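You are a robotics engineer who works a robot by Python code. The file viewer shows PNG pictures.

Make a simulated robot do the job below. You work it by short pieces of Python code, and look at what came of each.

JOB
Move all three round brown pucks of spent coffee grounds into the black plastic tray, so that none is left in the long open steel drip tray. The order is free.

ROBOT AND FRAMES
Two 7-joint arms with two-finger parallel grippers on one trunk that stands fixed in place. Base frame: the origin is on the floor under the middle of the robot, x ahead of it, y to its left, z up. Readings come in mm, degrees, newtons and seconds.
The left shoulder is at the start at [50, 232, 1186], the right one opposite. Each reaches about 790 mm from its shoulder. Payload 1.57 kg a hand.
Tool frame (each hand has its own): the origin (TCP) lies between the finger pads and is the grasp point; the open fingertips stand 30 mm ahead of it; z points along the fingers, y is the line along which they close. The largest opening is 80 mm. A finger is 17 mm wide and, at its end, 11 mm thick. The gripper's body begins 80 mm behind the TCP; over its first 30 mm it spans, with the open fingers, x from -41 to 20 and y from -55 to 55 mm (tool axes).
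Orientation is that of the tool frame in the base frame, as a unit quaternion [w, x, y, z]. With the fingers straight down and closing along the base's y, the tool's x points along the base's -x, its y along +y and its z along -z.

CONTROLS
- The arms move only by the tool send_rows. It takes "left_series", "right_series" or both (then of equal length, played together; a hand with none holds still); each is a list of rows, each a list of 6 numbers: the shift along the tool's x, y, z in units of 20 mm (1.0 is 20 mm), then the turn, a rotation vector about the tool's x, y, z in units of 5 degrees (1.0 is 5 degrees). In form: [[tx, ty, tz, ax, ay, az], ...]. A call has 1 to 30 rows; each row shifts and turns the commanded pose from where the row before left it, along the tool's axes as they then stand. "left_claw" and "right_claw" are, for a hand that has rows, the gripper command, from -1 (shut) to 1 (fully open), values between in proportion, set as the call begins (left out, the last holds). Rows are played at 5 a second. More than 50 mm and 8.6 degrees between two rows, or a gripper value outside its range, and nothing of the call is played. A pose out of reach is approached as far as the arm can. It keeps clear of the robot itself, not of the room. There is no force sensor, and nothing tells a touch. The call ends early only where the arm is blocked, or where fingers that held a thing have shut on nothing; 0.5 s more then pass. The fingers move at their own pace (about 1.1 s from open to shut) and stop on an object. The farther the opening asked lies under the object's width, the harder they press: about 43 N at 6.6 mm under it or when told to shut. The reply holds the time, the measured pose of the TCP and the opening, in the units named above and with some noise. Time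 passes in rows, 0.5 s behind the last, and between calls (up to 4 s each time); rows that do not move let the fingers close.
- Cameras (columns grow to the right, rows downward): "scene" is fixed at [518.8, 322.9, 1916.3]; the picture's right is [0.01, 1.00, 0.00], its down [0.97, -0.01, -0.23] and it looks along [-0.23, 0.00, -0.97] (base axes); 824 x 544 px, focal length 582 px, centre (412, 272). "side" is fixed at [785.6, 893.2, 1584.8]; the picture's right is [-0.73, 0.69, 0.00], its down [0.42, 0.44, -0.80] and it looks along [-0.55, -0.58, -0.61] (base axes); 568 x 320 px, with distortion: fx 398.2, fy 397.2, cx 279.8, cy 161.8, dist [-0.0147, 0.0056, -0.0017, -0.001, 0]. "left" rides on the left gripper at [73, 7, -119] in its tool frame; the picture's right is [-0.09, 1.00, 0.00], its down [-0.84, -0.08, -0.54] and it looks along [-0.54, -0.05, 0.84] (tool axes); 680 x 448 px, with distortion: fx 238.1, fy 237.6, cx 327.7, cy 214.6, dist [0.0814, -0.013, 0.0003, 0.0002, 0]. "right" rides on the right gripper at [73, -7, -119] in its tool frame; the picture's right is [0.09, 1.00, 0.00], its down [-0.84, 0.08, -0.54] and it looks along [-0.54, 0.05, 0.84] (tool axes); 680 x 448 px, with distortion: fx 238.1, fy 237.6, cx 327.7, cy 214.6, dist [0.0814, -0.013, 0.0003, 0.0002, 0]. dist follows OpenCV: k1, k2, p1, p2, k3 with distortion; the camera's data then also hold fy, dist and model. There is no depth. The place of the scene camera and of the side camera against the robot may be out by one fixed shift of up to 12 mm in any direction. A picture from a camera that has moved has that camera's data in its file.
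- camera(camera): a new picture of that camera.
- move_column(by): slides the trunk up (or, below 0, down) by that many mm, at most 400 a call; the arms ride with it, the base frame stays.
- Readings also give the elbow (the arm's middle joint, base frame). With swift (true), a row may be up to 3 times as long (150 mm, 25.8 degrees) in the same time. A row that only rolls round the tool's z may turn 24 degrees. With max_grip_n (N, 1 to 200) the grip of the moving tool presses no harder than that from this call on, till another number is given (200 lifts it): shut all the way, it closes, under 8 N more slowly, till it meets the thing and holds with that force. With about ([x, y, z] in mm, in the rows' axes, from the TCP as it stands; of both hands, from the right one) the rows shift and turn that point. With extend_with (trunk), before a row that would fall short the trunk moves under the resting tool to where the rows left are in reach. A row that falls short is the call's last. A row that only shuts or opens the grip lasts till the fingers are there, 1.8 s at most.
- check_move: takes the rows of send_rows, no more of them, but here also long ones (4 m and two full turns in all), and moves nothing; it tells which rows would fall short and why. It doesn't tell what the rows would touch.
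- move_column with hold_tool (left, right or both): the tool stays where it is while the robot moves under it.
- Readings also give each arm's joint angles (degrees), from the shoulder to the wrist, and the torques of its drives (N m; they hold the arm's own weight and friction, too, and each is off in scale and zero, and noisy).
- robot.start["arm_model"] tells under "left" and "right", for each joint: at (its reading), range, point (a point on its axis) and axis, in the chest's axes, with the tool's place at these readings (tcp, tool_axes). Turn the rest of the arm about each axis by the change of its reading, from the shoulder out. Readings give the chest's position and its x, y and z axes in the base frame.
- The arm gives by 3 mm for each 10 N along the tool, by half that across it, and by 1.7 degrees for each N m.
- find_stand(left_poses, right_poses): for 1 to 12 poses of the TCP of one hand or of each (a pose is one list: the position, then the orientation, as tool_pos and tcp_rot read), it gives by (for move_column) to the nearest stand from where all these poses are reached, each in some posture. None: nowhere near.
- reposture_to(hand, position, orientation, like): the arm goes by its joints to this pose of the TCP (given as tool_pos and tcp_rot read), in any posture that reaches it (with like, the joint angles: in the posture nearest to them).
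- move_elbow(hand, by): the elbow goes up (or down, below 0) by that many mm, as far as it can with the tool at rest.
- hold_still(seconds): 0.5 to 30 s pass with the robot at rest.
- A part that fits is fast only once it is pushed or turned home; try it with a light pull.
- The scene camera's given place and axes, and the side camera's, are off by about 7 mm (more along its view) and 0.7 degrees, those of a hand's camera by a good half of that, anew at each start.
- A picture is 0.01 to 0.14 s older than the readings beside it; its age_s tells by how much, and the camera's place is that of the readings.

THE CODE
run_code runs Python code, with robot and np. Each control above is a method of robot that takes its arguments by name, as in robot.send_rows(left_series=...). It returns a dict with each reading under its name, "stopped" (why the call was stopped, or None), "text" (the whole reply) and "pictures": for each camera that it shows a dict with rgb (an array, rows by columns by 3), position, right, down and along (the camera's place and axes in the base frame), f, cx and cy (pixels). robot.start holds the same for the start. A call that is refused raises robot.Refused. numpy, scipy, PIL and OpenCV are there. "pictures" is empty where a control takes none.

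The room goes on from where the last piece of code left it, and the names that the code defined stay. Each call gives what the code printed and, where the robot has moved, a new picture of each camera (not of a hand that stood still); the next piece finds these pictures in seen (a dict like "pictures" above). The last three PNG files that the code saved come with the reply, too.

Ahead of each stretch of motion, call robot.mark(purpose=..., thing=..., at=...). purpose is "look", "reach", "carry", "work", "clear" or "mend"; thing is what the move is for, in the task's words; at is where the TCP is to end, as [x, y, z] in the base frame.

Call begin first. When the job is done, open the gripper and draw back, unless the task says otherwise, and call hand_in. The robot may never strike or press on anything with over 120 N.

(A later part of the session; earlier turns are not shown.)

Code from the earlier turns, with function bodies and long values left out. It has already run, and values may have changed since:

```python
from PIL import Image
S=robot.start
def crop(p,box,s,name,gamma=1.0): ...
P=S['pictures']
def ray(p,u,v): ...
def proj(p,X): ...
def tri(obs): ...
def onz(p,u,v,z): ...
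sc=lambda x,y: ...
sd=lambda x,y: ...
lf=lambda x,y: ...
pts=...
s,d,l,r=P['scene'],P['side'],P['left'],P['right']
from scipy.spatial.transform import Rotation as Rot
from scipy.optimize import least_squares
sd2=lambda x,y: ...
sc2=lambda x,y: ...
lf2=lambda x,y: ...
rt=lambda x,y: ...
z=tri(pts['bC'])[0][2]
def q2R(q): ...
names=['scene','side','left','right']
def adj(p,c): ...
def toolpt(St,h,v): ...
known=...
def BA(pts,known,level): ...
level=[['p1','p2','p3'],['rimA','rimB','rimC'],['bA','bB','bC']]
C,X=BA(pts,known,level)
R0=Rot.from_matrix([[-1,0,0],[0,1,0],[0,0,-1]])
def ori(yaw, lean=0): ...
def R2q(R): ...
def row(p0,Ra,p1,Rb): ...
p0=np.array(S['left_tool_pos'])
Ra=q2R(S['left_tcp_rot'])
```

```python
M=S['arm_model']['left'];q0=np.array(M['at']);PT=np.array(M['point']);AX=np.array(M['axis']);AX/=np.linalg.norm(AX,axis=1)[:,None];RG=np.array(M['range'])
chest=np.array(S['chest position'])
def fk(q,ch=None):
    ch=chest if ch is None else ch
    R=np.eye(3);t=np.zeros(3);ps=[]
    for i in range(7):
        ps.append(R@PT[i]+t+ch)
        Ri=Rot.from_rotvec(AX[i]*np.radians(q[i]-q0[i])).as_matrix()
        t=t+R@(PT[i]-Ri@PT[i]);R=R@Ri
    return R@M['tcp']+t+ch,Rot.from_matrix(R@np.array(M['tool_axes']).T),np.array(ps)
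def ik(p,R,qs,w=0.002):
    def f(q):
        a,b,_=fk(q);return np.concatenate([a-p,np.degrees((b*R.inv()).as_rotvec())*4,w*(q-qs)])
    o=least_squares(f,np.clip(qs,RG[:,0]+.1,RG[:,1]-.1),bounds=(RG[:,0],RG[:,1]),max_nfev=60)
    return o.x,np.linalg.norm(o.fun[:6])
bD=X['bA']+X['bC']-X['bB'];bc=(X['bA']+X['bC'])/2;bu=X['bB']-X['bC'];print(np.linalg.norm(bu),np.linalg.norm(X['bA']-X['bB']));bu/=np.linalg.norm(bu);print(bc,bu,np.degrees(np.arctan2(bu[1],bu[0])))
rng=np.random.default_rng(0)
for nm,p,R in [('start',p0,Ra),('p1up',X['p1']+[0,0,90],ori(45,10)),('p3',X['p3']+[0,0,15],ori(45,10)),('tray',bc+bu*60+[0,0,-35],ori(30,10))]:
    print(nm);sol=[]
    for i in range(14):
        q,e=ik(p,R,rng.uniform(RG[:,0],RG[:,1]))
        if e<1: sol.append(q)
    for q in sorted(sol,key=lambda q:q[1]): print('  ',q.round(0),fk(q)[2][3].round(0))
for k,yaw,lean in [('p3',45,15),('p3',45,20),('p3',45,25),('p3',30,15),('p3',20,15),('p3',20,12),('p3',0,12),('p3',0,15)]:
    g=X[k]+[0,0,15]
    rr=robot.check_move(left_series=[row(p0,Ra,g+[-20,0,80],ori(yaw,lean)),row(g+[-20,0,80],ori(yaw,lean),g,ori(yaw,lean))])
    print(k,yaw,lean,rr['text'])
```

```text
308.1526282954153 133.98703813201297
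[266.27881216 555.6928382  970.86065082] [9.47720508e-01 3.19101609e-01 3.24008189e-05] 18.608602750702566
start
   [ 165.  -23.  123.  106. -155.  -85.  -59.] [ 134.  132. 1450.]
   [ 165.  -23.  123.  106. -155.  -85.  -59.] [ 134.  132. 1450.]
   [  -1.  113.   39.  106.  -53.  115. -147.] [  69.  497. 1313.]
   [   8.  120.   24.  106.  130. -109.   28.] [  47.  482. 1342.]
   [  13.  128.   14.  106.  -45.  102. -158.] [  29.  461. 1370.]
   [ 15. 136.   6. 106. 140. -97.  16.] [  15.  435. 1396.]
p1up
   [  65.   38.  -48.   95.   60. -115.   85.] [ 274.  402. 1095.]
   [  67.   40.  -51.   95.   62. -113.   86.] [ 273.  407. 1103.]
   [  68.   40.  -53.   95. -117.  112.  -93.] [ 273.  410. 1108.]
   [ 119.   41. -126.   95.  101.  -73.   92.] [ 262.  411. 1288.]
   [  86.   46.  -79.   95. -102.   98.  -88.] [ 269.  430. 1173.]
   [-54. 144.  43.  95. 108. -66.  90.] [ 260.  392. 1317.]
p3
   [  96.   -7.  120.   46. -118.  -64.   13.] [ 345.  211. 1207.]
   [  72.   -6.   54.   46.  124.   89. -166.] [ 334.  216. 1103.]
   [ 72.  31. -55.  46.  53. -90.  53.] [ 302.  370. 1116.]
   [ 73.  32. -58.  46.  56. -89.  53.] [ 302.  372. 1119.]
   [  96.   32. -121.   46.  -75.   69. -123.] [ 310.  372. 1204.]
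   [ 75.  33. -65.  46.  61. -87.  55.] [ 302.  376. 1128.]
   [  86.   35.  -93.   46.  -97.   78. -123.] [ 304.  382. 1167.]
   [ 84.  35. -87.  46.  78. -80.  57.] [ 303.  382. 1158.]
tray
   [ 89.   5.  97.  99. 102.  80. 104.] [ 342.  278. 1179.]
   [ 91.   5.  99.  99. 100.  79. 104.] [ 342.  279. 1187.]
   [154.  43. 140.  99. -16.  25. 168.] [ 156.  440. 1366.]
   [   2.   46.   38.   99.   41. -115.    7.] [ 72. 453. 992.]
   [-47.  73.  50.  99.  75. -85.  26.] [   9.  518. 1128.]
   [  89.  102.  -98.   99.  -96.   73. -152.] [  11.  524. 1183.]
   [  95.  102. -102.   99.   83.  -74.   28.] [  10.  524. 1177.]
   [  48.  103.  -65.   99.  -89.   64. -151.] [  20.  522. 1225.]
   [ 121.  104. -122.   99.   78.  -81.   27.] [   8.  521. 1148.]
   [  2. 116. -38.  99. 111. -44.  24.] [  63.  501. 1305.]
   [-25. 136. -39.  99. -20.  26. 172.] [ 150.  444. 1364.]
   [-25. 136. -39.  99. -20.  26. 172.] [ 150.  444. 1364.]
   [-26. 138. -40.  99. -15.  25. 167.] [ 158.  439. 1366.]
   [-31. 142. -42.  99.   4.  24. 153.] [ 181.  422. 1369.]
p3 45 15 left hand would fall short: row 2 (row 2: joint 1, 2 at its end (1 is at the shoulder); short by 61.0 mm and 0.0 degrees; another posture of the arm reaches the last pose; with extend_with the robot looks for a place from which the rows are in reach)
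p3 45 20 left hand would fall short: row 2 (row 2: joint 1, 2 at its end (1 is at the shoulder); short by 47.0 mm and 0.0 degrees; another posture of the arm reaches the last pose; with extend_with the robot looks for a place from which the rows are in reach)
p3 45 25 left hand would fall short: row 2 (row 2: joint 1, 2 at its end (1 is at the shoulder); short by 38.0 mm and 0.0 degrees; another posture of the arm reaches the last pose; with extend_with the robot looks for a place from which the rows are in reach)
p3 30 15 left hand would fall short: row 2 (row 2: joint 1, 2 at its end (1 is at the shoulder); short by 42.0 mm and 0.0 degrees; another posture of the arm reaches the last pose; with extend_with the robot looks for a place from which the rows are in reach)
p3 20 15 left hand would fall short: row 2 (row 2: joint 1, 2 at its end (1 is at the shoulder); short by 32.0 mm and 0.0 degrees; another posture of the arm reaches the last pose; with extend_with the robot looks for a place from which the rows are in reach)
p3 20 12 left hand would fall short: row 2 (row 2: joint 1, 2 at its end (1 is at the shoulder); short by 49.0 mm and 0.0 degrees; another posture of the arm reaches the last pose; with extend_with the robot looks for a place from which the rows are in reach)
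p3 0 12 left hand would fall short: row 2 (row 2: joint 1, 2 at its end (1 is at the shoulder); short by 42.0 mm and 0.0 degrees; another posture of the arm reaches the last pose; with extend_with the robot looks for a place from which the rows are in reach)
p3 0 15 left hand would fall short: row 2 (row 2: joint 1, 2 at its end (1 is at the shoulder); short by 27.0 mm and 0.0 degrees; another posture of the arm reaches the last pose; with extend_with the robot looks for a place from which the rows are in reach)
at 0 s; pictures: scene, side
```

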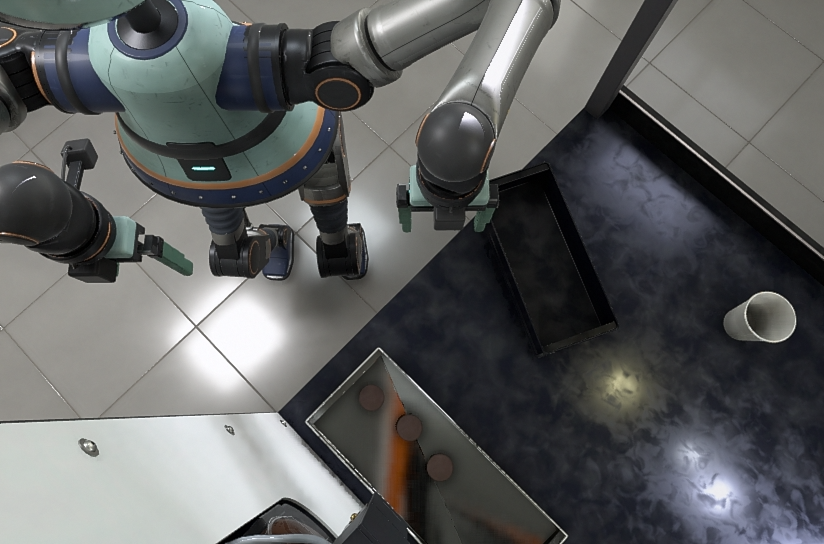

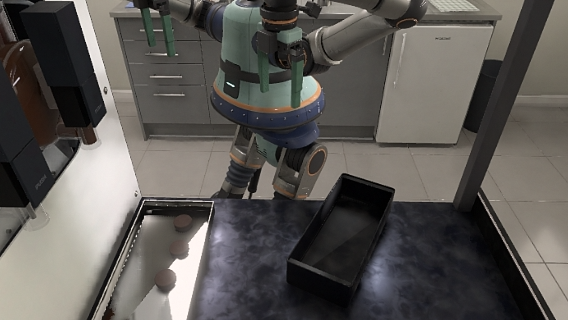

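```python
U=(X['rimC']-X['rimA']);U[2]=0;U/=np.linalg.norm(U);N=np.cross([0,0,1],U);print(U,N)
for k in ['p1','p2','p3','rimA','rimB','wall']: print(k,(X[k]@U).round(1),(X[k]@N).round(1))
pre=X['p1']+[0,0,95]+N*10-U*10
for qs in ([119,41,-126,95,101,-73,92],[100,44,-100,95,90,-85,92]):
    q1,e=ik(pre,ori(45,0),np.array(qs,float),w=.02);print(q1.round(0),e)
    for t in np.linspace(0,1,9):
        a,b,ps=fk(q0+(q1-q0)*t);print('  ',a.round(0),b.apply([0,0,1]).round(2),ps[3].round(0))
for off in (100,40,-20):
  for yaw in (45,25):
    for j1 in (110,140,160):
        q,e=ik(bc+bu*off+[0,0,-35],ori(yaw,0),np.array([j1,70,-130,95,80,-60,40.]),w=.02);print(off,yaw,q.round(0),round(e,1),fk(q)[2][3].round(0))
for k,lean in [('p2',0),('p2',5),('p3',5),('p3',8),('p3',10)]:
    q,e=ik(X[k]+[0,0,17],ori(45,lean),q1,w=.02);print(k,lean,q.round(0),round(e,1),fk(q)[2][3].round(0),fk(q)[2][5].round(0))
```

```text
[0.70771887 0.70649416 0.        ] [-0.70649416  0.70771887  0.        ]
p1 535.4 -168.7
p2 615.8 -158.9
p3 696.2 -168.7
rimA 487.0 -101.0
rimB 486.4 -271.8
wall 437.7 -298.9
[ 117.   43. -123.   91.  110.  -77.   84.] 0.002707313952175948
   [ 291.  371. 1234.] [-0. -0. -1.] [  36.  469. 1360.]
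   [ 297.  411. 1196.] [ 0.07 -0.2  -0.98] [  18.  499. 1306.]
   [ 316.  421. 1147.] [ 0.1  -0.37 -0.92] [  24.  518. 1251.]
   [ 346.  402. 1098.] [ 0.09 -0.49 -0.87] [  53.  526. 1205.]
   [ 380.  360. 1059.] [ 0.03 -0.56 -0.83] [  97.  523. 1176.]
   [ 411.  309. 1031.] [-0.04 -0.54 -0.84] [ 149.  509. 1170.]
   [ 435.  265. 1013.] [-0.09 -0.44 -0.89] [ 199.  487. 1188.]
   [ 457.  245. 1003.] [-0.08 -0.25 -0.96] [ 237.  457. 1226.]
   [ 484.  259. 1010.] [ 0.  0. -1.] [ 256.  422. 1279.]
[100.  48. -98.  91.  97. -89.  87.] 0.0017367900797563764
   [ 291.  371. 1234.] [-0. -0. -1.] [  36.  469. 1360.]
   [ 296.  413. 1201.] [ 0.06 -0.15 -0.99] [  21.  497. 1311.]
   [ 311.  432. 1156.] [ 0.09 -0.28 -0.96] [  25.  516. 1260.]
   [ 336.  427. 1109.] [ 0.08 -0.38 -0.92] [  48.  525. 1214.]
   [ 367.  400. 1067.] [ 0.04 -0.43 -0.9 ] [  85.  525. 1180.]
   [ 400.  359. 1036.] [-0.01 -0.43 -0.9 ] [ 132.  514. 1163.]
   [ 431.  314. 1017.] [-0.05 -0.35 -0.93] [ 181.  496. 1165.]
   [ 457.  278. 1007.] [-0.06 -0.21 -0.98] [ 226.  469. 1185.]
   [ 484.  259. 1010.] [ 0.  0. -1.] [ 260.  437. 1221.]
100 45 [ 116.   87. -125.   79.   93.  -81.   36.] 0.0 [  86.  525. 1189.]
100 45 [ 130.   86. -141.   79.   95.  -80.   36.] 0.0 [  87.  524. 1195.]
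100 45 [ 135.   85. -147.   79.   96.  -79.   36.] 0.0 [  87.  524. 1198.]
100 25 [ 116.   87. -125.   79.   93.  -81.   16.] 0.0 [  86.  525. 1189.]
100 25 [ 129.   86. -140.   79.   95.  -80.   16.] 0.0 [  87.  524. 1195.]
100 25 [ 135.   85. -147.   79.   96.  -79.   16.] 0.0 [  87.  524. 1198.]
40 45 [ 113.  100. -117.   94.   86.  -87.   40.] 0.0 [  22.  524. 1163.]
40 45 [ 128.  102. -128.   94.   82.  -90.   40.] 0.0 [  22.  523. 1147.]
40 45 [ 138.  104. -134.   94.   80.  -93.   39.] 0.0 [  23.  521. 1134.]
40 25 [ 113.  100. -117.   94.   86.  -87.   20.] 0.0 [  22.  525. 1163.]
40 25 [ 128.  102. -128.   94.   83.  -90.   20.] 0.0 [  22.  523. 1147.]
40 25 [ 137.  104. -134.   94.   80.  -93.   19.] 0.0 [  23.  521. 1134.]
-20 45 [ 107.  112. -109.  107.   83.  -89.   41.] 0.0 [ -36.  512. 1152.]
-20 45 [ 121.  114. -117.  107.   79.  -95.   40.] 0.0 [ -34.  507. 1123.]
-20 45 [ 129.  116. -121.  107.   76.  -99.   40.] 0.0 [ -32.  503. 1104.]
-20 25 [ 107.  112. -108.  107.   83.  -89.   21.] 0.0 [ -36.  512. 1153.]
-20 25 [ 120.  114. -117.  107.   79.  -95.   21.] 0.0 [ -35.  508. 1125.]
-20 25 [ 128.  116. -121.  107.   76.  -99.   20.] 0.0 [ -32.  504. 1106.]
p2 0 [  91.   42. -101.   66.   95.  -81.   68.] 0.0 [ 281.  416. 1185.] [ 548.  323. 1142.]
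p2 5 [  92.   44. -102.   72.   90.  -79.   73.] 0.0 [ 277.  422. 1189.] [ 535.  310. 1141.]
p3 5 [  88.   30. -100.   35.   94.  -79.   50.] 0.0 [ 315.  362. 1175.] [ 599.  359. 1141.]
p3 8 [  89.   33. -101.   42.   92.  -77.   55.] 0.0 [ 309.  374. 1178.] [ 591.  352. 1140.]
p3 10 [  90.   34. -102.   46.   90.  -76.   58.] 0.0 [ 305.  381. 1180.] [ 586.  347. 1139.]
at 0 s; pictures: none, as the robot has not moved
```

```python
sA=adj(s,C['scene']);dA=adj(d,C['side'])
print('post',onz(sA,586,108,898),onz(sA,603,116,898))
pre=X['p1']+[0,0,100]
q1,e=ik(pre,ori(45,0),np.array([102,46,-101,90,97,-87,87.]),w=.02);print(q1.round(0),e)
robot.mark(purpose='reach',thing='first puck of coffee grounds',at=[float(v) for v in X['p1']+[0,0,16]])
r1=robot.reposture_to(hand='left',position=[float(v) for v in pre],orientation=[float(v) for v in R2q(ori(45,0))],like=[float(v) for v in q1])
print(r1['text'])
```

```text
post [-46.10372458 671.21506889 898.        ] [-28.72084241 702.68550209 898.        ]
[ 102.   45. -101.   86.   99.  -89.   85.] 0.0010359007969848563
t: 3.9
left_tool_pos: [498.4, 259.4, 1014.8]
left_tcp_rot: [0.001, -0.384, 0.923, 0.002]
left_opening: 79.8
left_joint angles: [104.3, 44.8, -103.8, 86.2, 100.2, -87.1, 85.0]
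left_joint torques: [14.21, -1.51, 5.77, -0.46, -0.09, -0.08, 0.08]
left_elbow: [268.7, 426.6, 1235.8]
right_tool_pos: [346.5, 8.7, 1247.5]
right_tcp_rot: [0.0, -0.001, 1.0, 0.0]
right_opening: 79.8
right_joint angles: [117.6, 5.8, -69.7, 80.1, -64.2, 115.1, -94.8]
right_joint torques: [13.56, 1.63, 5.22, -1.44, 0.12, 0.04, 0.01]
right_elbow: [307.3, -241.0, 1329.1]
trunk travel left (down, up): [-354.0, 88.0]
chest position: [-0.2, -0.7, 1186.0]
chest axes: [[1.0, 0.0, 0.0001], [0.0, 1.0, 0.0], [-0.0001, 0.0, 1.0]]
at 4 s; pictures: scene, left, side
```

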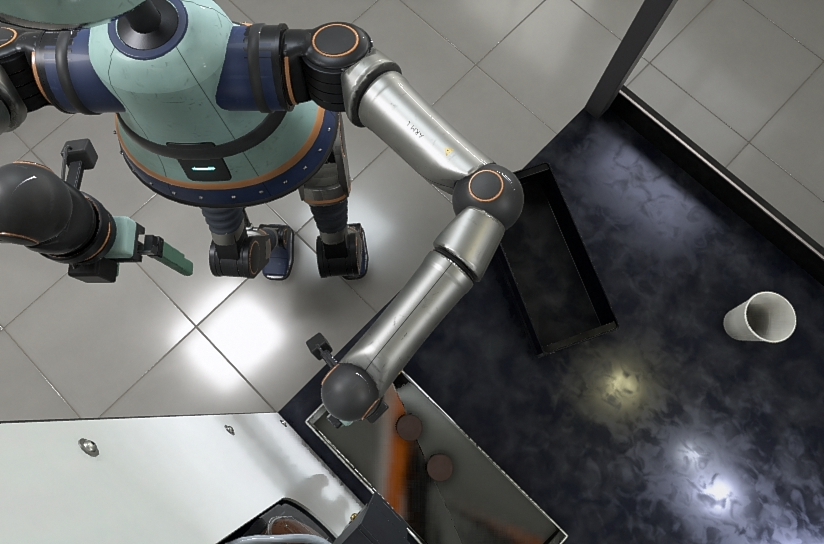

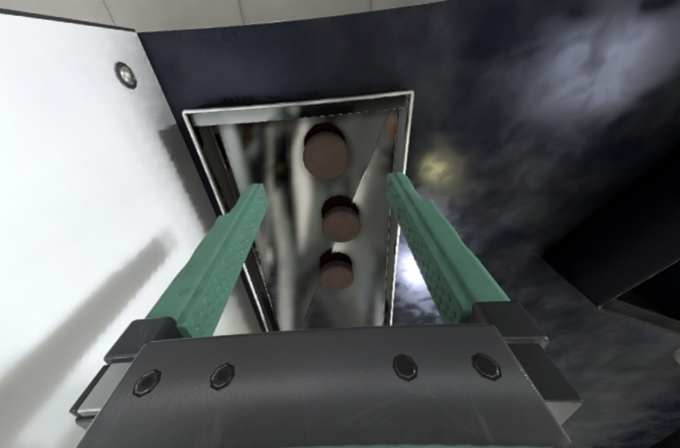

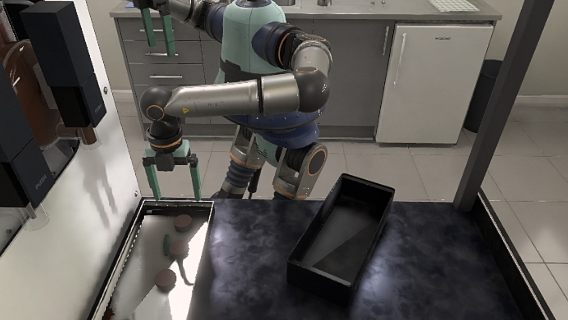

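```python
l1=dict(seen['left']);l1['name']='left';d1=dict(seen['side']);d1['name']='side'
ims=[robot.camera(camera='left')['pictures']['left'] for i in range(5)]+[seen['left']]
l1['rgb']=np.mean([i['rgb'] for i in ims],0)
for k in('position','right','down','along'): l1[k]=np.mean([i[k] for i in ims],0)
crop(l1,(280,110,390,300),7,'a.png',0.55)
crop(l1,(120,10,440,140),4,'b.png',0.55)
crop(d1,(130,170,230,300),9,'c.png',0.7)
print(proj(adj(l1,C['left']),[X[k] for k in['p1','p2','p3','rimA','rimB','wall']]))
```

```text
[[328.99475269 154.38470599]
 [343.83230672 223.72584413]
 [339.62535384 274.91775379]
 [416.71003395  88.62796521]
 [186.49148823 109.41865409]
 [144.01643156  31.34050761]]
at 4 s; pictures: a.png, b.png, c.png
```

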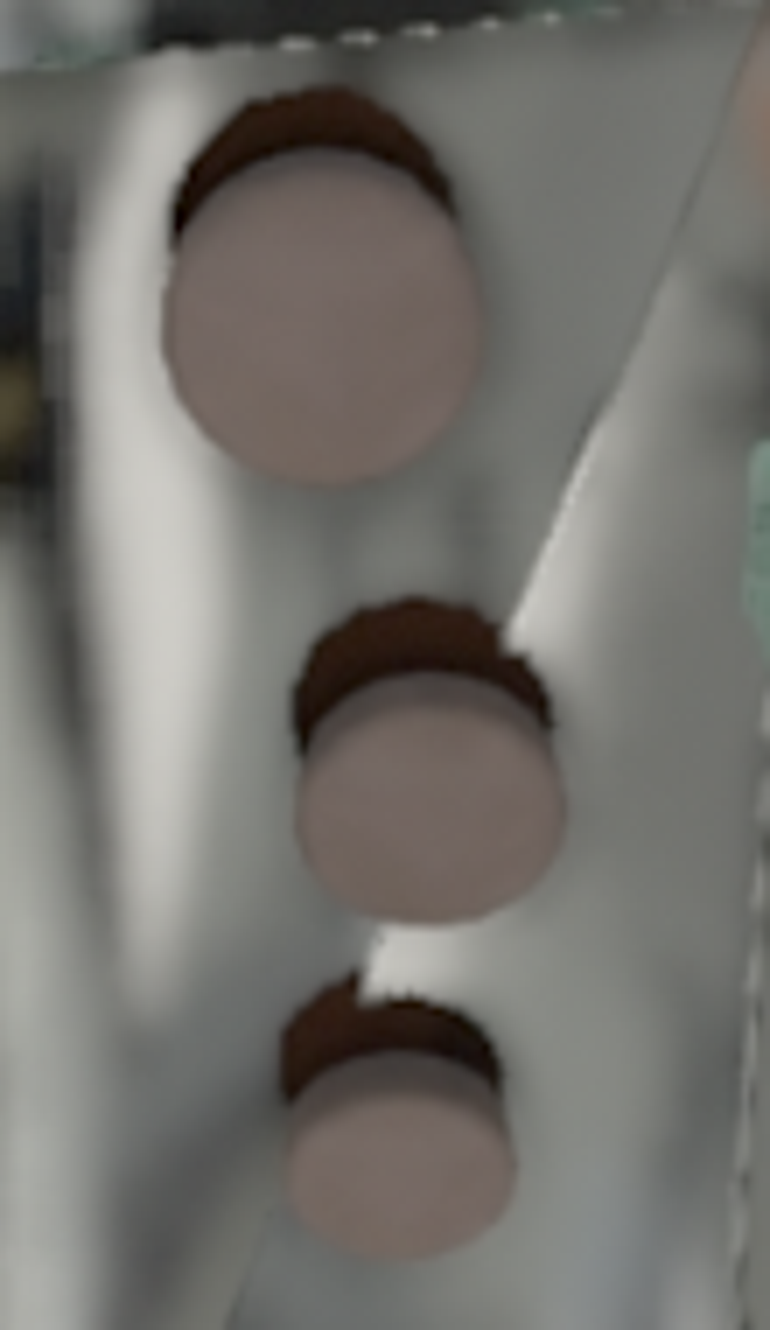

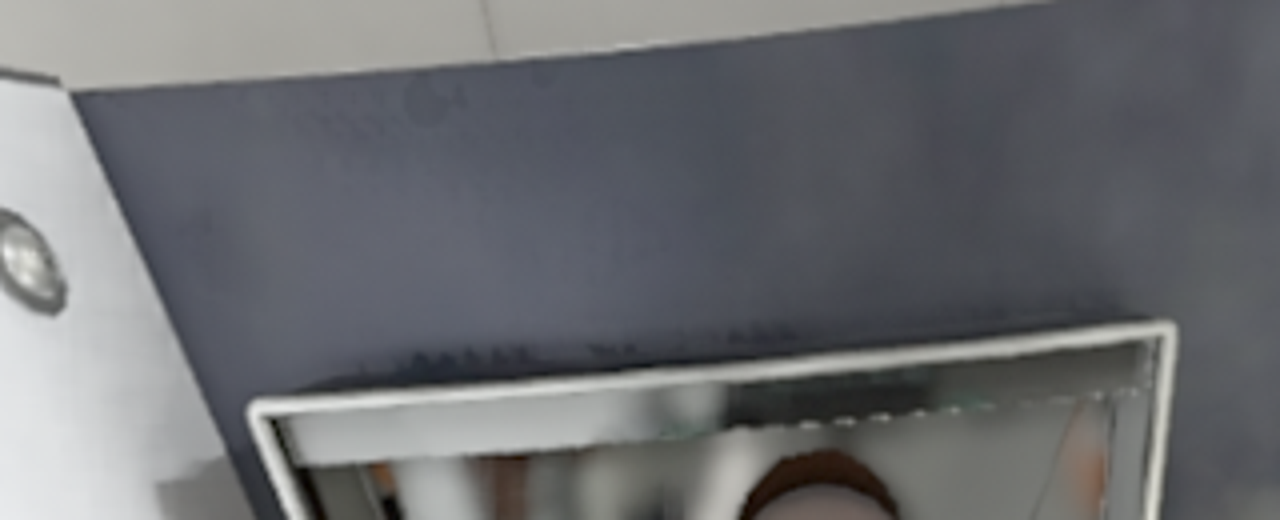

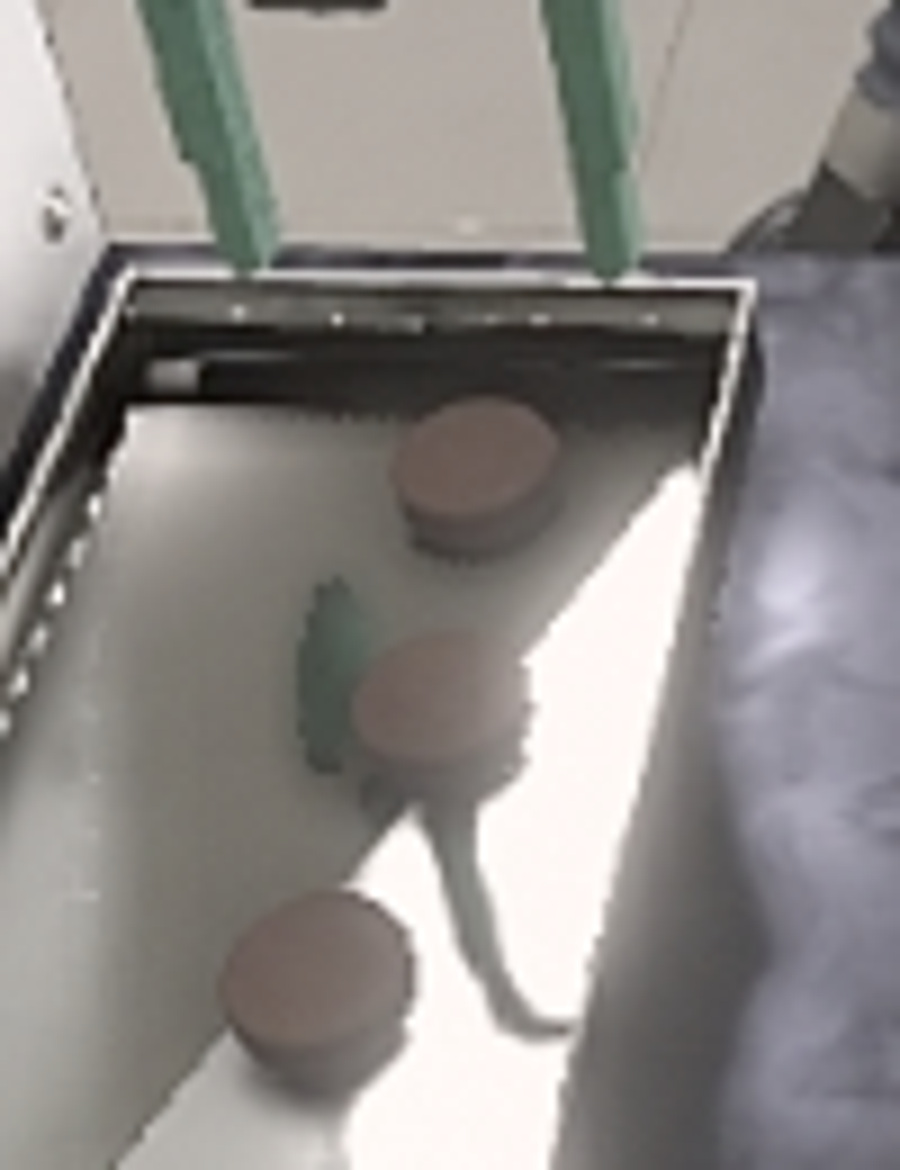

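```python
a1=lambda x,y:(l1,280+x/7-.5,110+y/7-.5)
b1=lambda x,y:(l1,120+x/4-.5,10+y/4-.5)
c1=lambda x,y:(d1,130+x/9-.5,170+y/9-.5)
pts2={k:list(v) for k,v in pts.items()}
pts2['p1'].append(a1(323,326));pts2['p2'].append(a1(431,816));pts2['p3'].append(a1(401,1178))
pts2['rimA'].append(b1(1176,321));pts2['rimB'].append(b1(247,402));pts2['wall'].append(b1(70,92))
pts2['screw']=[(s,150+533/4-.5,400+93/4-.5),(d,545/4-.5,775/4-.5),b1(24,261),rt(97,356)]
known2=known+[c1(248,262)+(toolpt(r1,'left',[0,-45,30]),),c1(613,270)+(toolpt(r1,'left',[0,45,30]),)]
C,X=BA(pts2,known2,level)
for k in ['p1','p2','p3','rimA']: print(k,tri([o for o in pts2[k] if o[0]['name']=='left']))
lA=adj(l1,C['left'])
from PIL import ImageDraw
def overlay(p,box,sc_,name,curves,g=.55):
    crop(p,box,sc_,name,g);im=Image.open(name);dr=ImageDraw.Draw(im)
    for c,col in curves:
        for u,v in (proj(p,c)+.5-box[:2])*sc_: dr.ellipse([u-1.5,v-1.5,u+1.5,v+1.5],fill=col)
    im.save(name)
th=np.linspace(0,2*np.pi,48);circ=lambda c,r:c+np.stack([r*np.cos(th),r*np.sin(th),0*th],1)
cv=[(circ(X[k],21),'yellow') for k in['p1','p2','p3']]+[(circ(X[k]-[0,0,13],21),'cyan') for k in['p1','p2','p3']]
overlay(lA,(280,110,390,300),7,'a.png',cv)
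overlay(adj(d1,C['side']),(130,170,230,300),9,'c.png',cv)
fc=[(np.array([toolpt(r1,'left',[x,y,z]) for x in(-8.5,8.5) for y in(-40,40) for z in np.arange(-60,31,3)]),'red')]
overlay(lA,(190,150,470,330),4,'b.png',fc)
```

```text
cost 20.623563995616593 132
scene [ 5.43 -4.8  -7.55 -0.31  0.07 -0.  ]
side [ 0.14 -4.59 -7.85 -0.04  0.1   0.31]
left [ 3.67 -0.52  2.64 -0.26 -0.11 -0.16]
right [ 1.89  1.58  4.15 -0.22  0.07  0.56]
p1 [500.1 260.2 917.2] [1.2 1.4 2.2]
p2 [550.4 324.  917.1] [1.3 1.3 2.2]
p3 [614.4 373.7 917.3] [1.5 1.4 2.2]
rimA [417.9 274.  935.5] [1.1 1.3 2.2]
rimB [537.7 152.5 935.5] [1.4 1.7 2.2]
rimC [718.  572.9 935.6] [2.3 1.9 2.2]
wall [523.2  99.4 901.1] [1.5 1.9 2.8]
bA [435.7 542.3 971.5] [2.7 3.1 3.2]
bB [393.4 669.3 971.5] [2.2 2.3 3.2]
bC [101.4 571.7 971.5] [4.  3.2 3.2]
screw [540.1 117.  935. ] [1.4 1.8 2.3]
p1 (array([501.7, 257.4, 911.9]), [1.1, 1.1])
p2 (array([551.7, 321.7, 914.2]), [1.9, 1.9])
p3 (array([616. , 371.5, 915.5]), [2.6, 2.6])
rimA (array([417.5, 271.7, 933. ]), [0.5, 0.5])
at 4 s; pictures: a.png, c.png, b.png
```

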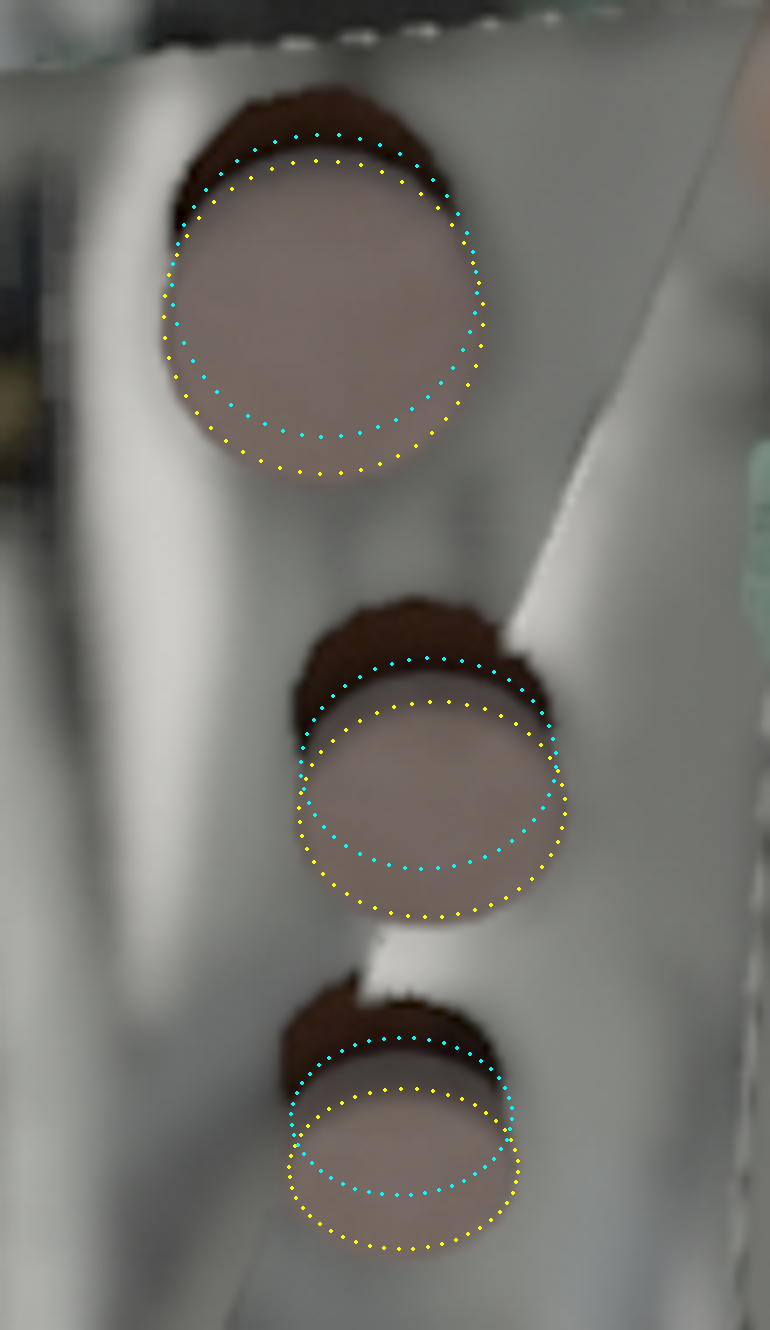

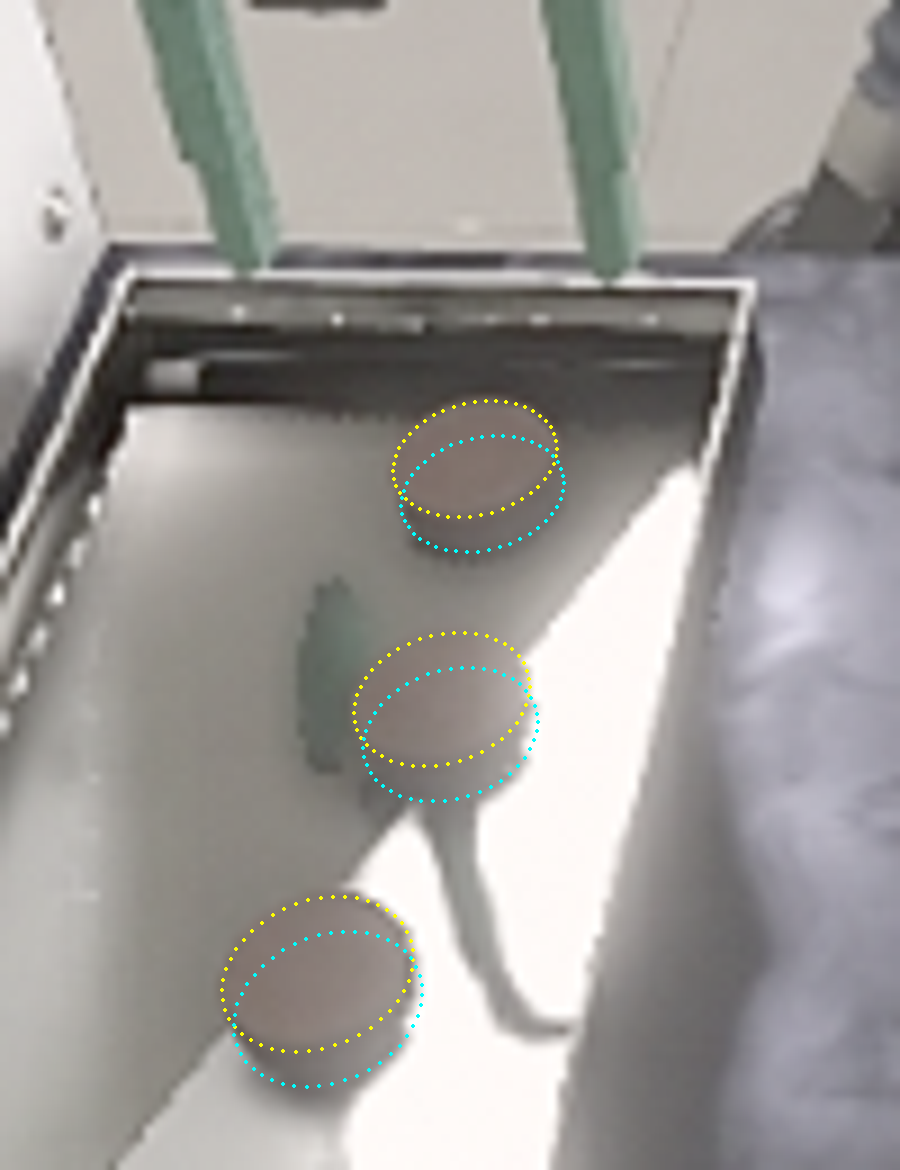

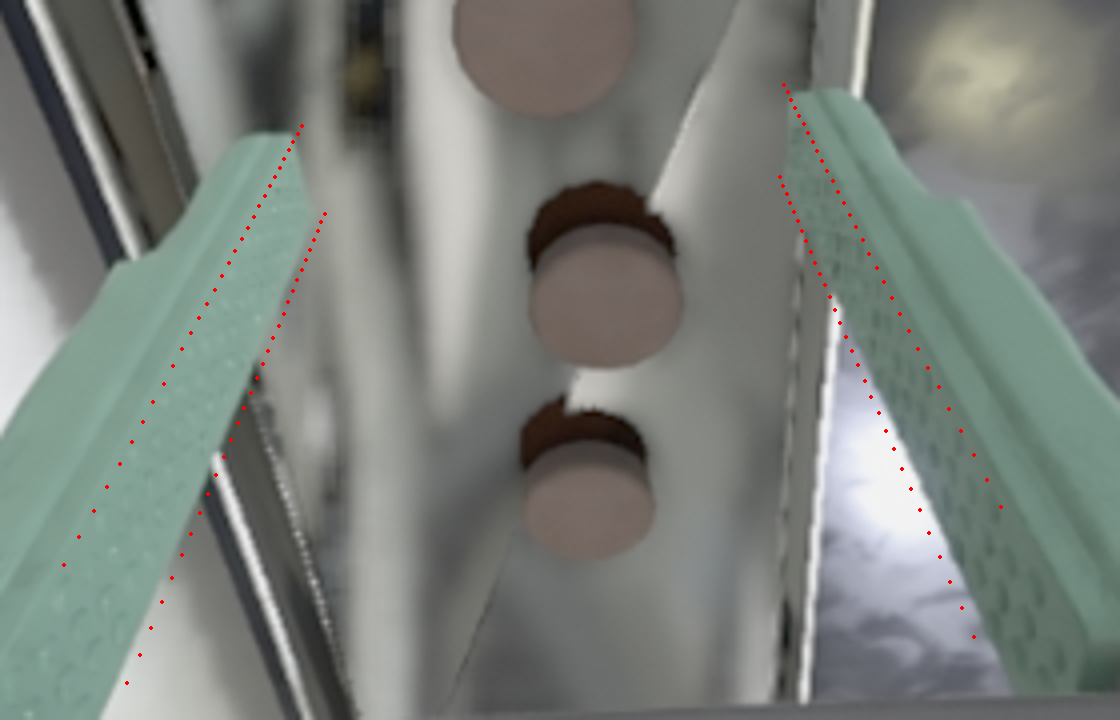

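```python
from scipy.spatial.transform import Slerp
from scipy.ndimage import gaussian_filter1d
cmd=[pre.copy(),ori(45,0)]
def plan(wps,vmax=36,acc=11,blend=14,start=None):
    # wps: [(pos,R)...]; corner-rounded path with a speed ramp
    st=start or cmd
    W=[(np.array(st[0],float),st[1])]+[(np.array(p,float),R) for p,R in wps]
    ps=np.array([w[0] for w in W]);L=np.r_[0,np.cumsum(np.linalg.norm(np.diff(ps,axis=0),axis=1))]
    n=int(L[-1])+2;ss=np.linspace(0,L[-1],n)
    rv=np.array([(w[1]*W[0][1].inv()).as_rotvec() for w in W])
    D=np.stack([np.interp(ss,L,c) for c in np.hstack([ps,rv]).T],1)
    if len(W)>2:
        m=min(n-1,4*blend+2);E=np.pad(D,((m,m),(0,0)),mode='reflect',reflect_type='odd');D=gaussian_filter1d(E,blend,axis=0)[m:-m]
    l=np.r_[0,np.cumsum(np.linalg.norm(np.diff(D[:,:3],axis=0),axis=1))]
    k=1
    while True:
        i=np.arange(k);v=np.minimum(vmax,np.minimum((i+.7)*acc,(k-i-.55)*acc*.8))
        if v.sum()>=l[-1]:break
        k+=1
    sk=np.cumsum(v)*l[-1]/v.sum()
    Q=np.stack([np.interp(sk,l,c) for c in D.T],1)
    poses=[(q[:3],Rot.from_rotvec(q[3:])*W[0][1]) for q in Q];poses[-1]=W[-1]
    rows=[];a=W[0]
    for b in poses: rows.append([float(x) for x in row(a[0],a[1],b[0],b[1])]);a=b
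    return rows,poses
def rep(r):
    print('t',r['t'],'stopped',r['stopped'],'pos',r['left_tool_pos'],'cmd',np.round(cmd[0],1),'rot err',np.degrees((q2R(r['left_tcp_rot'])*cmd[1].inv()).as_rotvec()).round(2),'open',r['left_opening'])
    print('  q',r['left_joint angles'],'tq',r['left_joint torques'],'elbow',r['left_elbow'],'chest',r['chest position'])
def go(wps,claw=None,pk={},**kw):
    rows,poses=plan(wps,**pk)
    if claw is not None: kw['left_claw']=claw
    r=robot.send_rows(left_series=rows,**kw)
    cmd[0],cmd[1]=poses[-1]
    rep(r)
    if r['stopped']: print(r['text'])
    return r
fl=lambda v:[float(x) for x in v]
g1=np.array([500.6,260.0,937.0])
robot.mark(purpose='reach',thing='first puck of coffee grounds',at=fl(g1))
r2=go([(g1,ori(45,0))],claw=0.5)
```

```text
t 5.6 stopped None pos [503.6, 256.8, 946.6] cmd [500.6 260.  937. ] rot err [-0.71 -1.29  0.03] open 60.6
  q [96.6, 44.7, -106.0, 85.9, 95.3, -77.5, 85.1] tq [5.71, 0.24, -0.15, -0.17, -0.11, -1.79, -0.04] elbow [275.5, 425.3, 1209.2] chest [-2.4, -1.2, 1187.5]
at 6 s; pictures: scene, left, side
```

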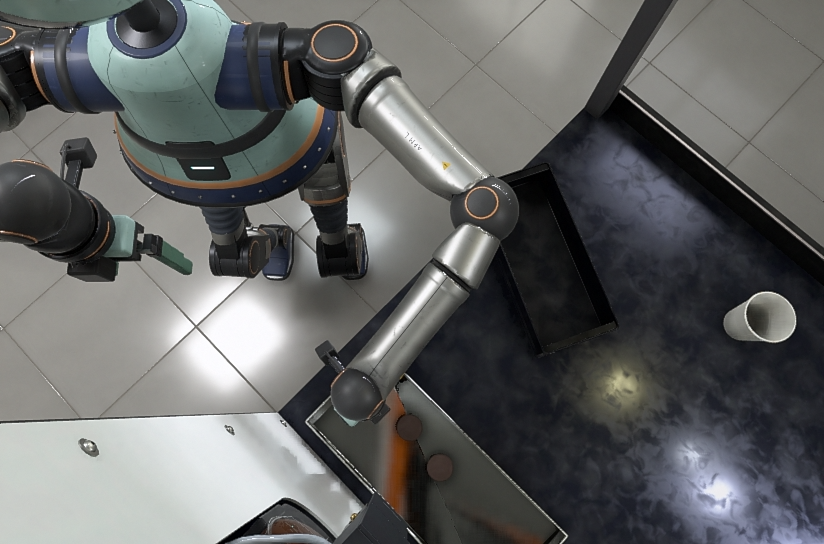

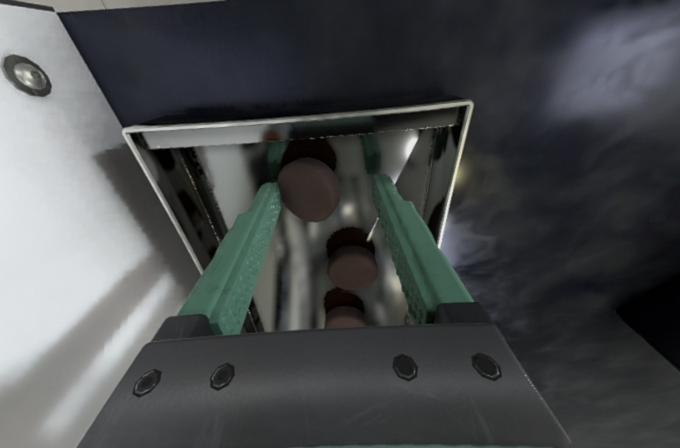

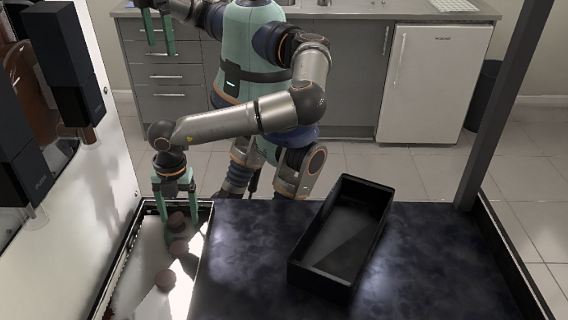

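```python
l2=dict(seen['left']);l2['name']='left';d2=dict(seen['side']);d2['name']='side';s2=dict(seen['scene'])
fc=[(np.array([toolpt(r2,'left',[x,y,z]) for x in(-8.5,8.5) for y in(-30.3,30.3) for z in np.arange(0,31,3)]),'red')]
rim=[(np.array([X['rimA'],X['rimB'],X['rimC'],X['wall'],X['screw']]),'red')]
overlay(adj(l2,C['left']),(230,100,440,330),5,'a.png',cv[:3]+fc)
overlay(adj(d2,C['side']),(130,170,230,300),9,'c.png',cv[:3]+fc+rim)
overlay(adj(l2,C['left']),(0,0,500,250),2.6,'b.png',rim)
```

```text
at 6 s; pictures: a.png, c.png, b.png
```

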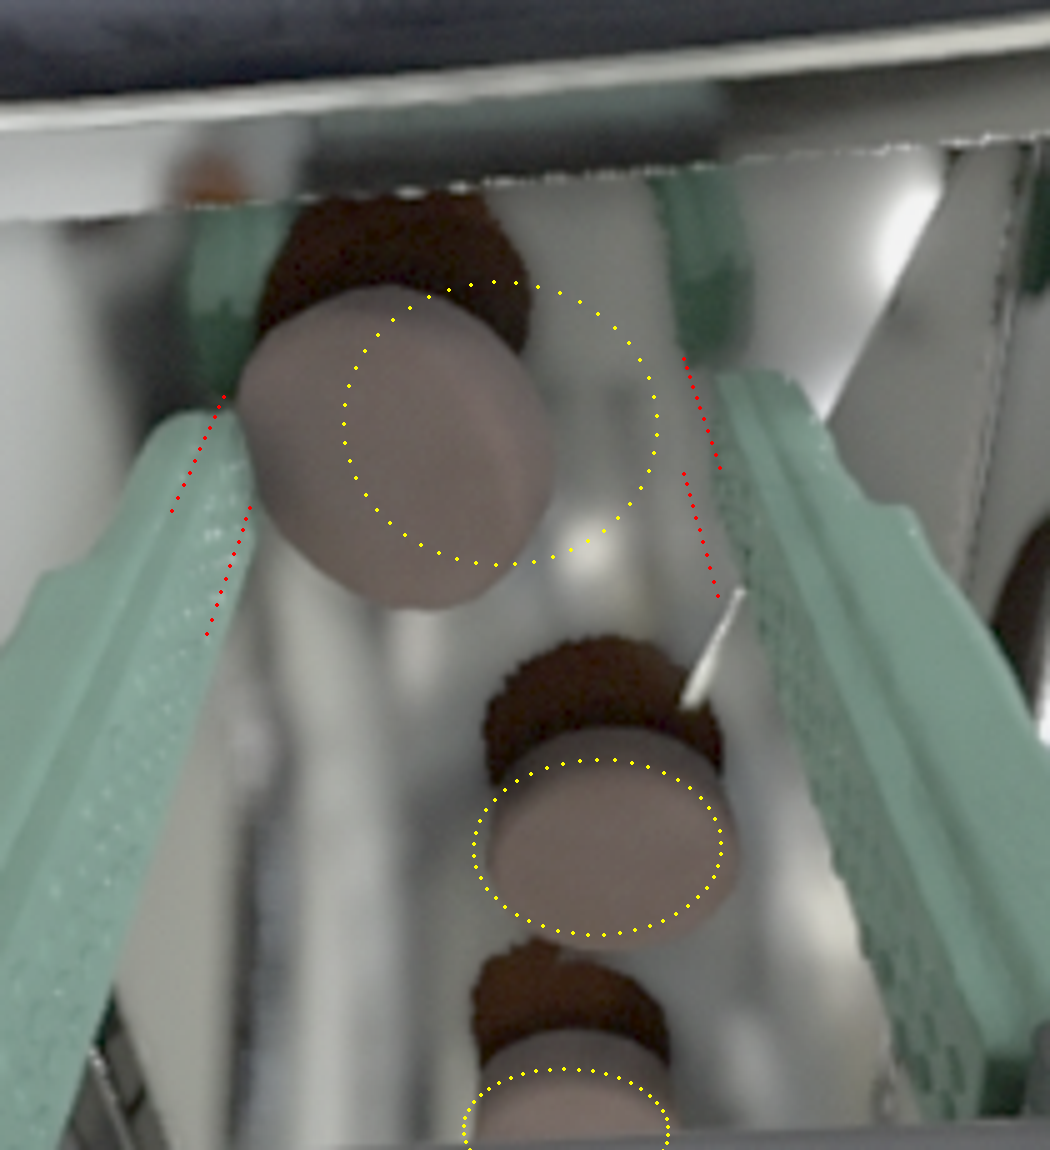

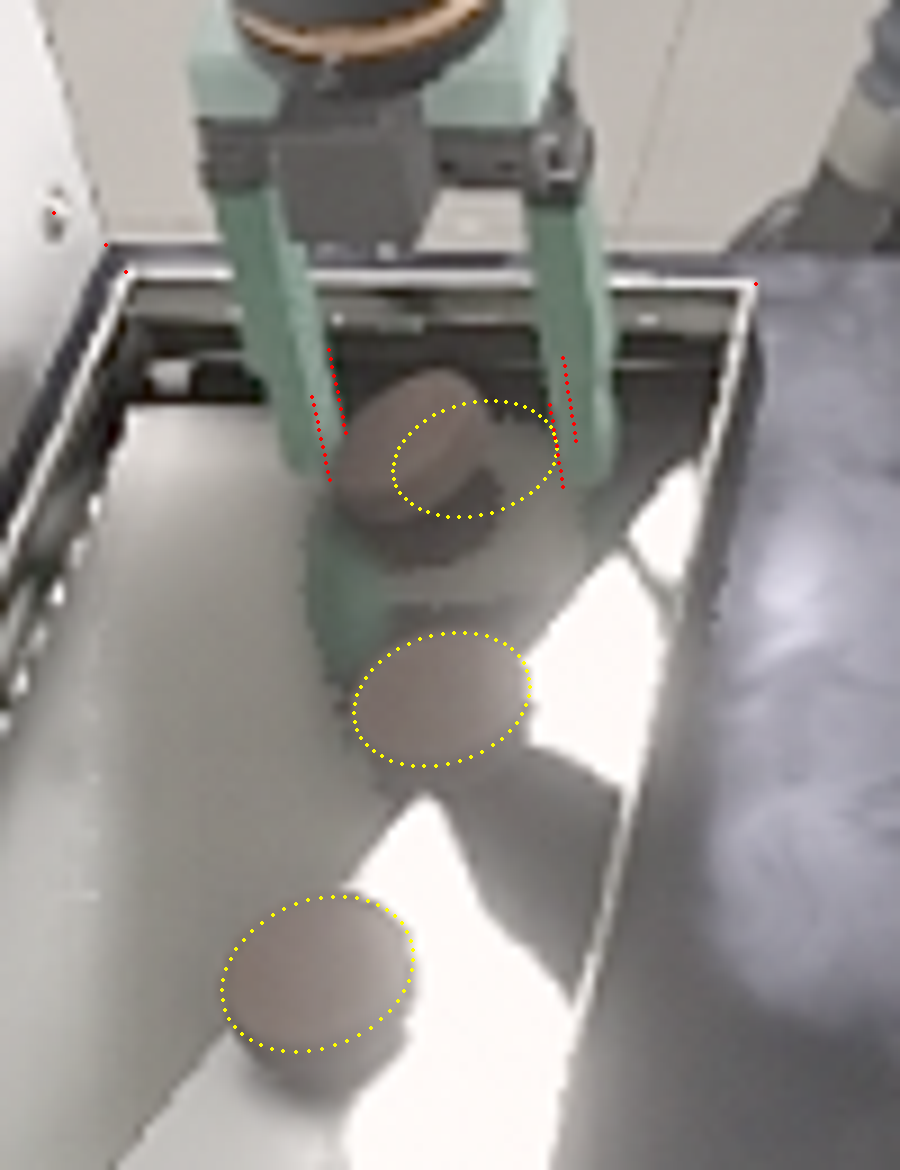

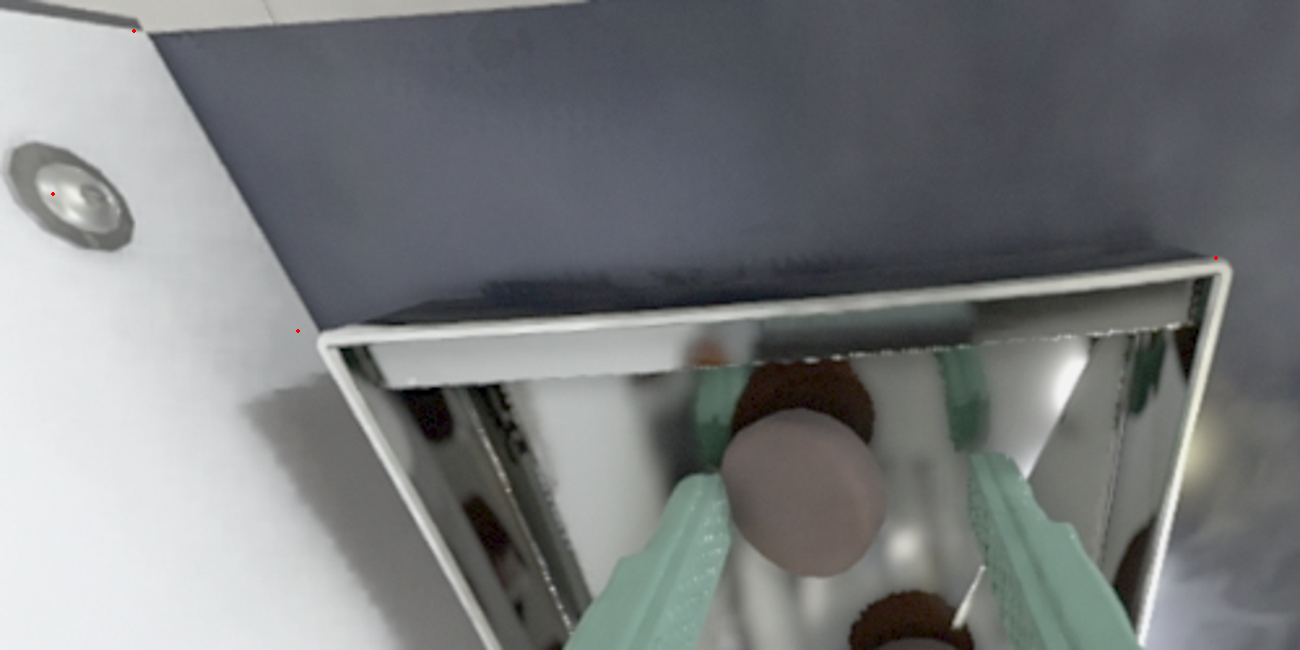

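```python
print(r2['text'])
def tcp_from_cam(p):
    B=np.stack([p['right'],p['down'],p['along']],1);B0=np.stack([l['right'],l['down'],l['along']],1)
    Rr=Rot.from_matrix(B@B0.T);return (p['position']+Rr.apply(np.array(S['left_tool_pos'])-l['position'])).round(1),np.degrees((Rr*q2R(S['left_tcp_rot'])*cmd[1].inv()).as_rotvec()).round(2)
print(tcp_from_cam(l1),tcp_from_cam(l2),r2['pictures'].keys())
rr=robot.camera(camera='left');print(rr['text']);l3=rr['pictures']['left'];print(tcp_from_cam(l3))
crop(l3,(230,100,440,330),5,'a.png',.55)
if 'left' in r2['pictures']: crop(r2['pictures']['left'],(230,100,440,330),5,'b.png',.55);print(tcp_from_cam(r2['pictures']['left']))
crop(robot.camera(camera='side')['pictures']['side'],(130,170,230,300),9,'c.png',.6)
print(np.round(plan([(g1,ori(45,0))],start=[pre,ori(45,0)])[0],2))
```

```text
t: 5.6
left_tool_pos: [503.6, 256.8, 946.6]
left_tcp_rot: [0.008, -0.383, 0.924, -0.01]
left_opening: 60.6
left_joint angles: [96.6, 44.7, -106.0, 85.9, 95.3, -77.5, 85.1]
left_joint torques: [5.71, 0.24, -0.15, -0.17, -0.11, -1.79, -0.04]
left_elbow: [275.5, 425.3, 1209.2]
right_tool_pos: [346.9, 8.1, 1248.3]
right_tcp_rot: [0.0, -0.001, 1.0, 0.001]
right_opening: 79.8
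right_joint angles: [117.5, 5.9, -69.8, 80.4, -64.2, 114.9, -94.7]
right_joint torques: [12.37, 1.73, 4.77, -1.21, 0.04, -0.14, 0.08]
right_elbow: [306.6, -244.9, 1327.7]
left joints allow a turn about the tool's z of: [250.0, -90.0]
trunk travel left (down, up): [-354.0, 88.0]
chest position: [-2.4, -1.2, 1187.5]
chest axes: [[1.0, 0.0, 0.0009], [0.0, 1.0, 0.0009], [-0.0009, -0.0009, 1.0]]
(array([ 498.8,  256.1, 1016.1]), array([ 0.06, -0.21, -0.3 ])) (array([503. , 256.4, 946.8]), array([-0.68, -1.51, -0.34])) dict_keys([])
taken
(array([503. , 256.4, 946.8]), array([-0.68, -1.51, -0.34]))
[[-0.01 -0.    0.32  0.    0.    0.  ]
 [-0.03 -0.01  0.77  0.    0.    0.  ]
 [-0.04 -0.02  1.23  0.    0.    0.  ]
 [-0.03 -0.01  0.89  0.    0.    0.  ]
 [-0.02 -0.01  0.53  0.    0.    0.  ]
 [-0.01 -0.    0.16  0.    0.    0.  ]]
at 6 s; pictures: a.png, c.png
```

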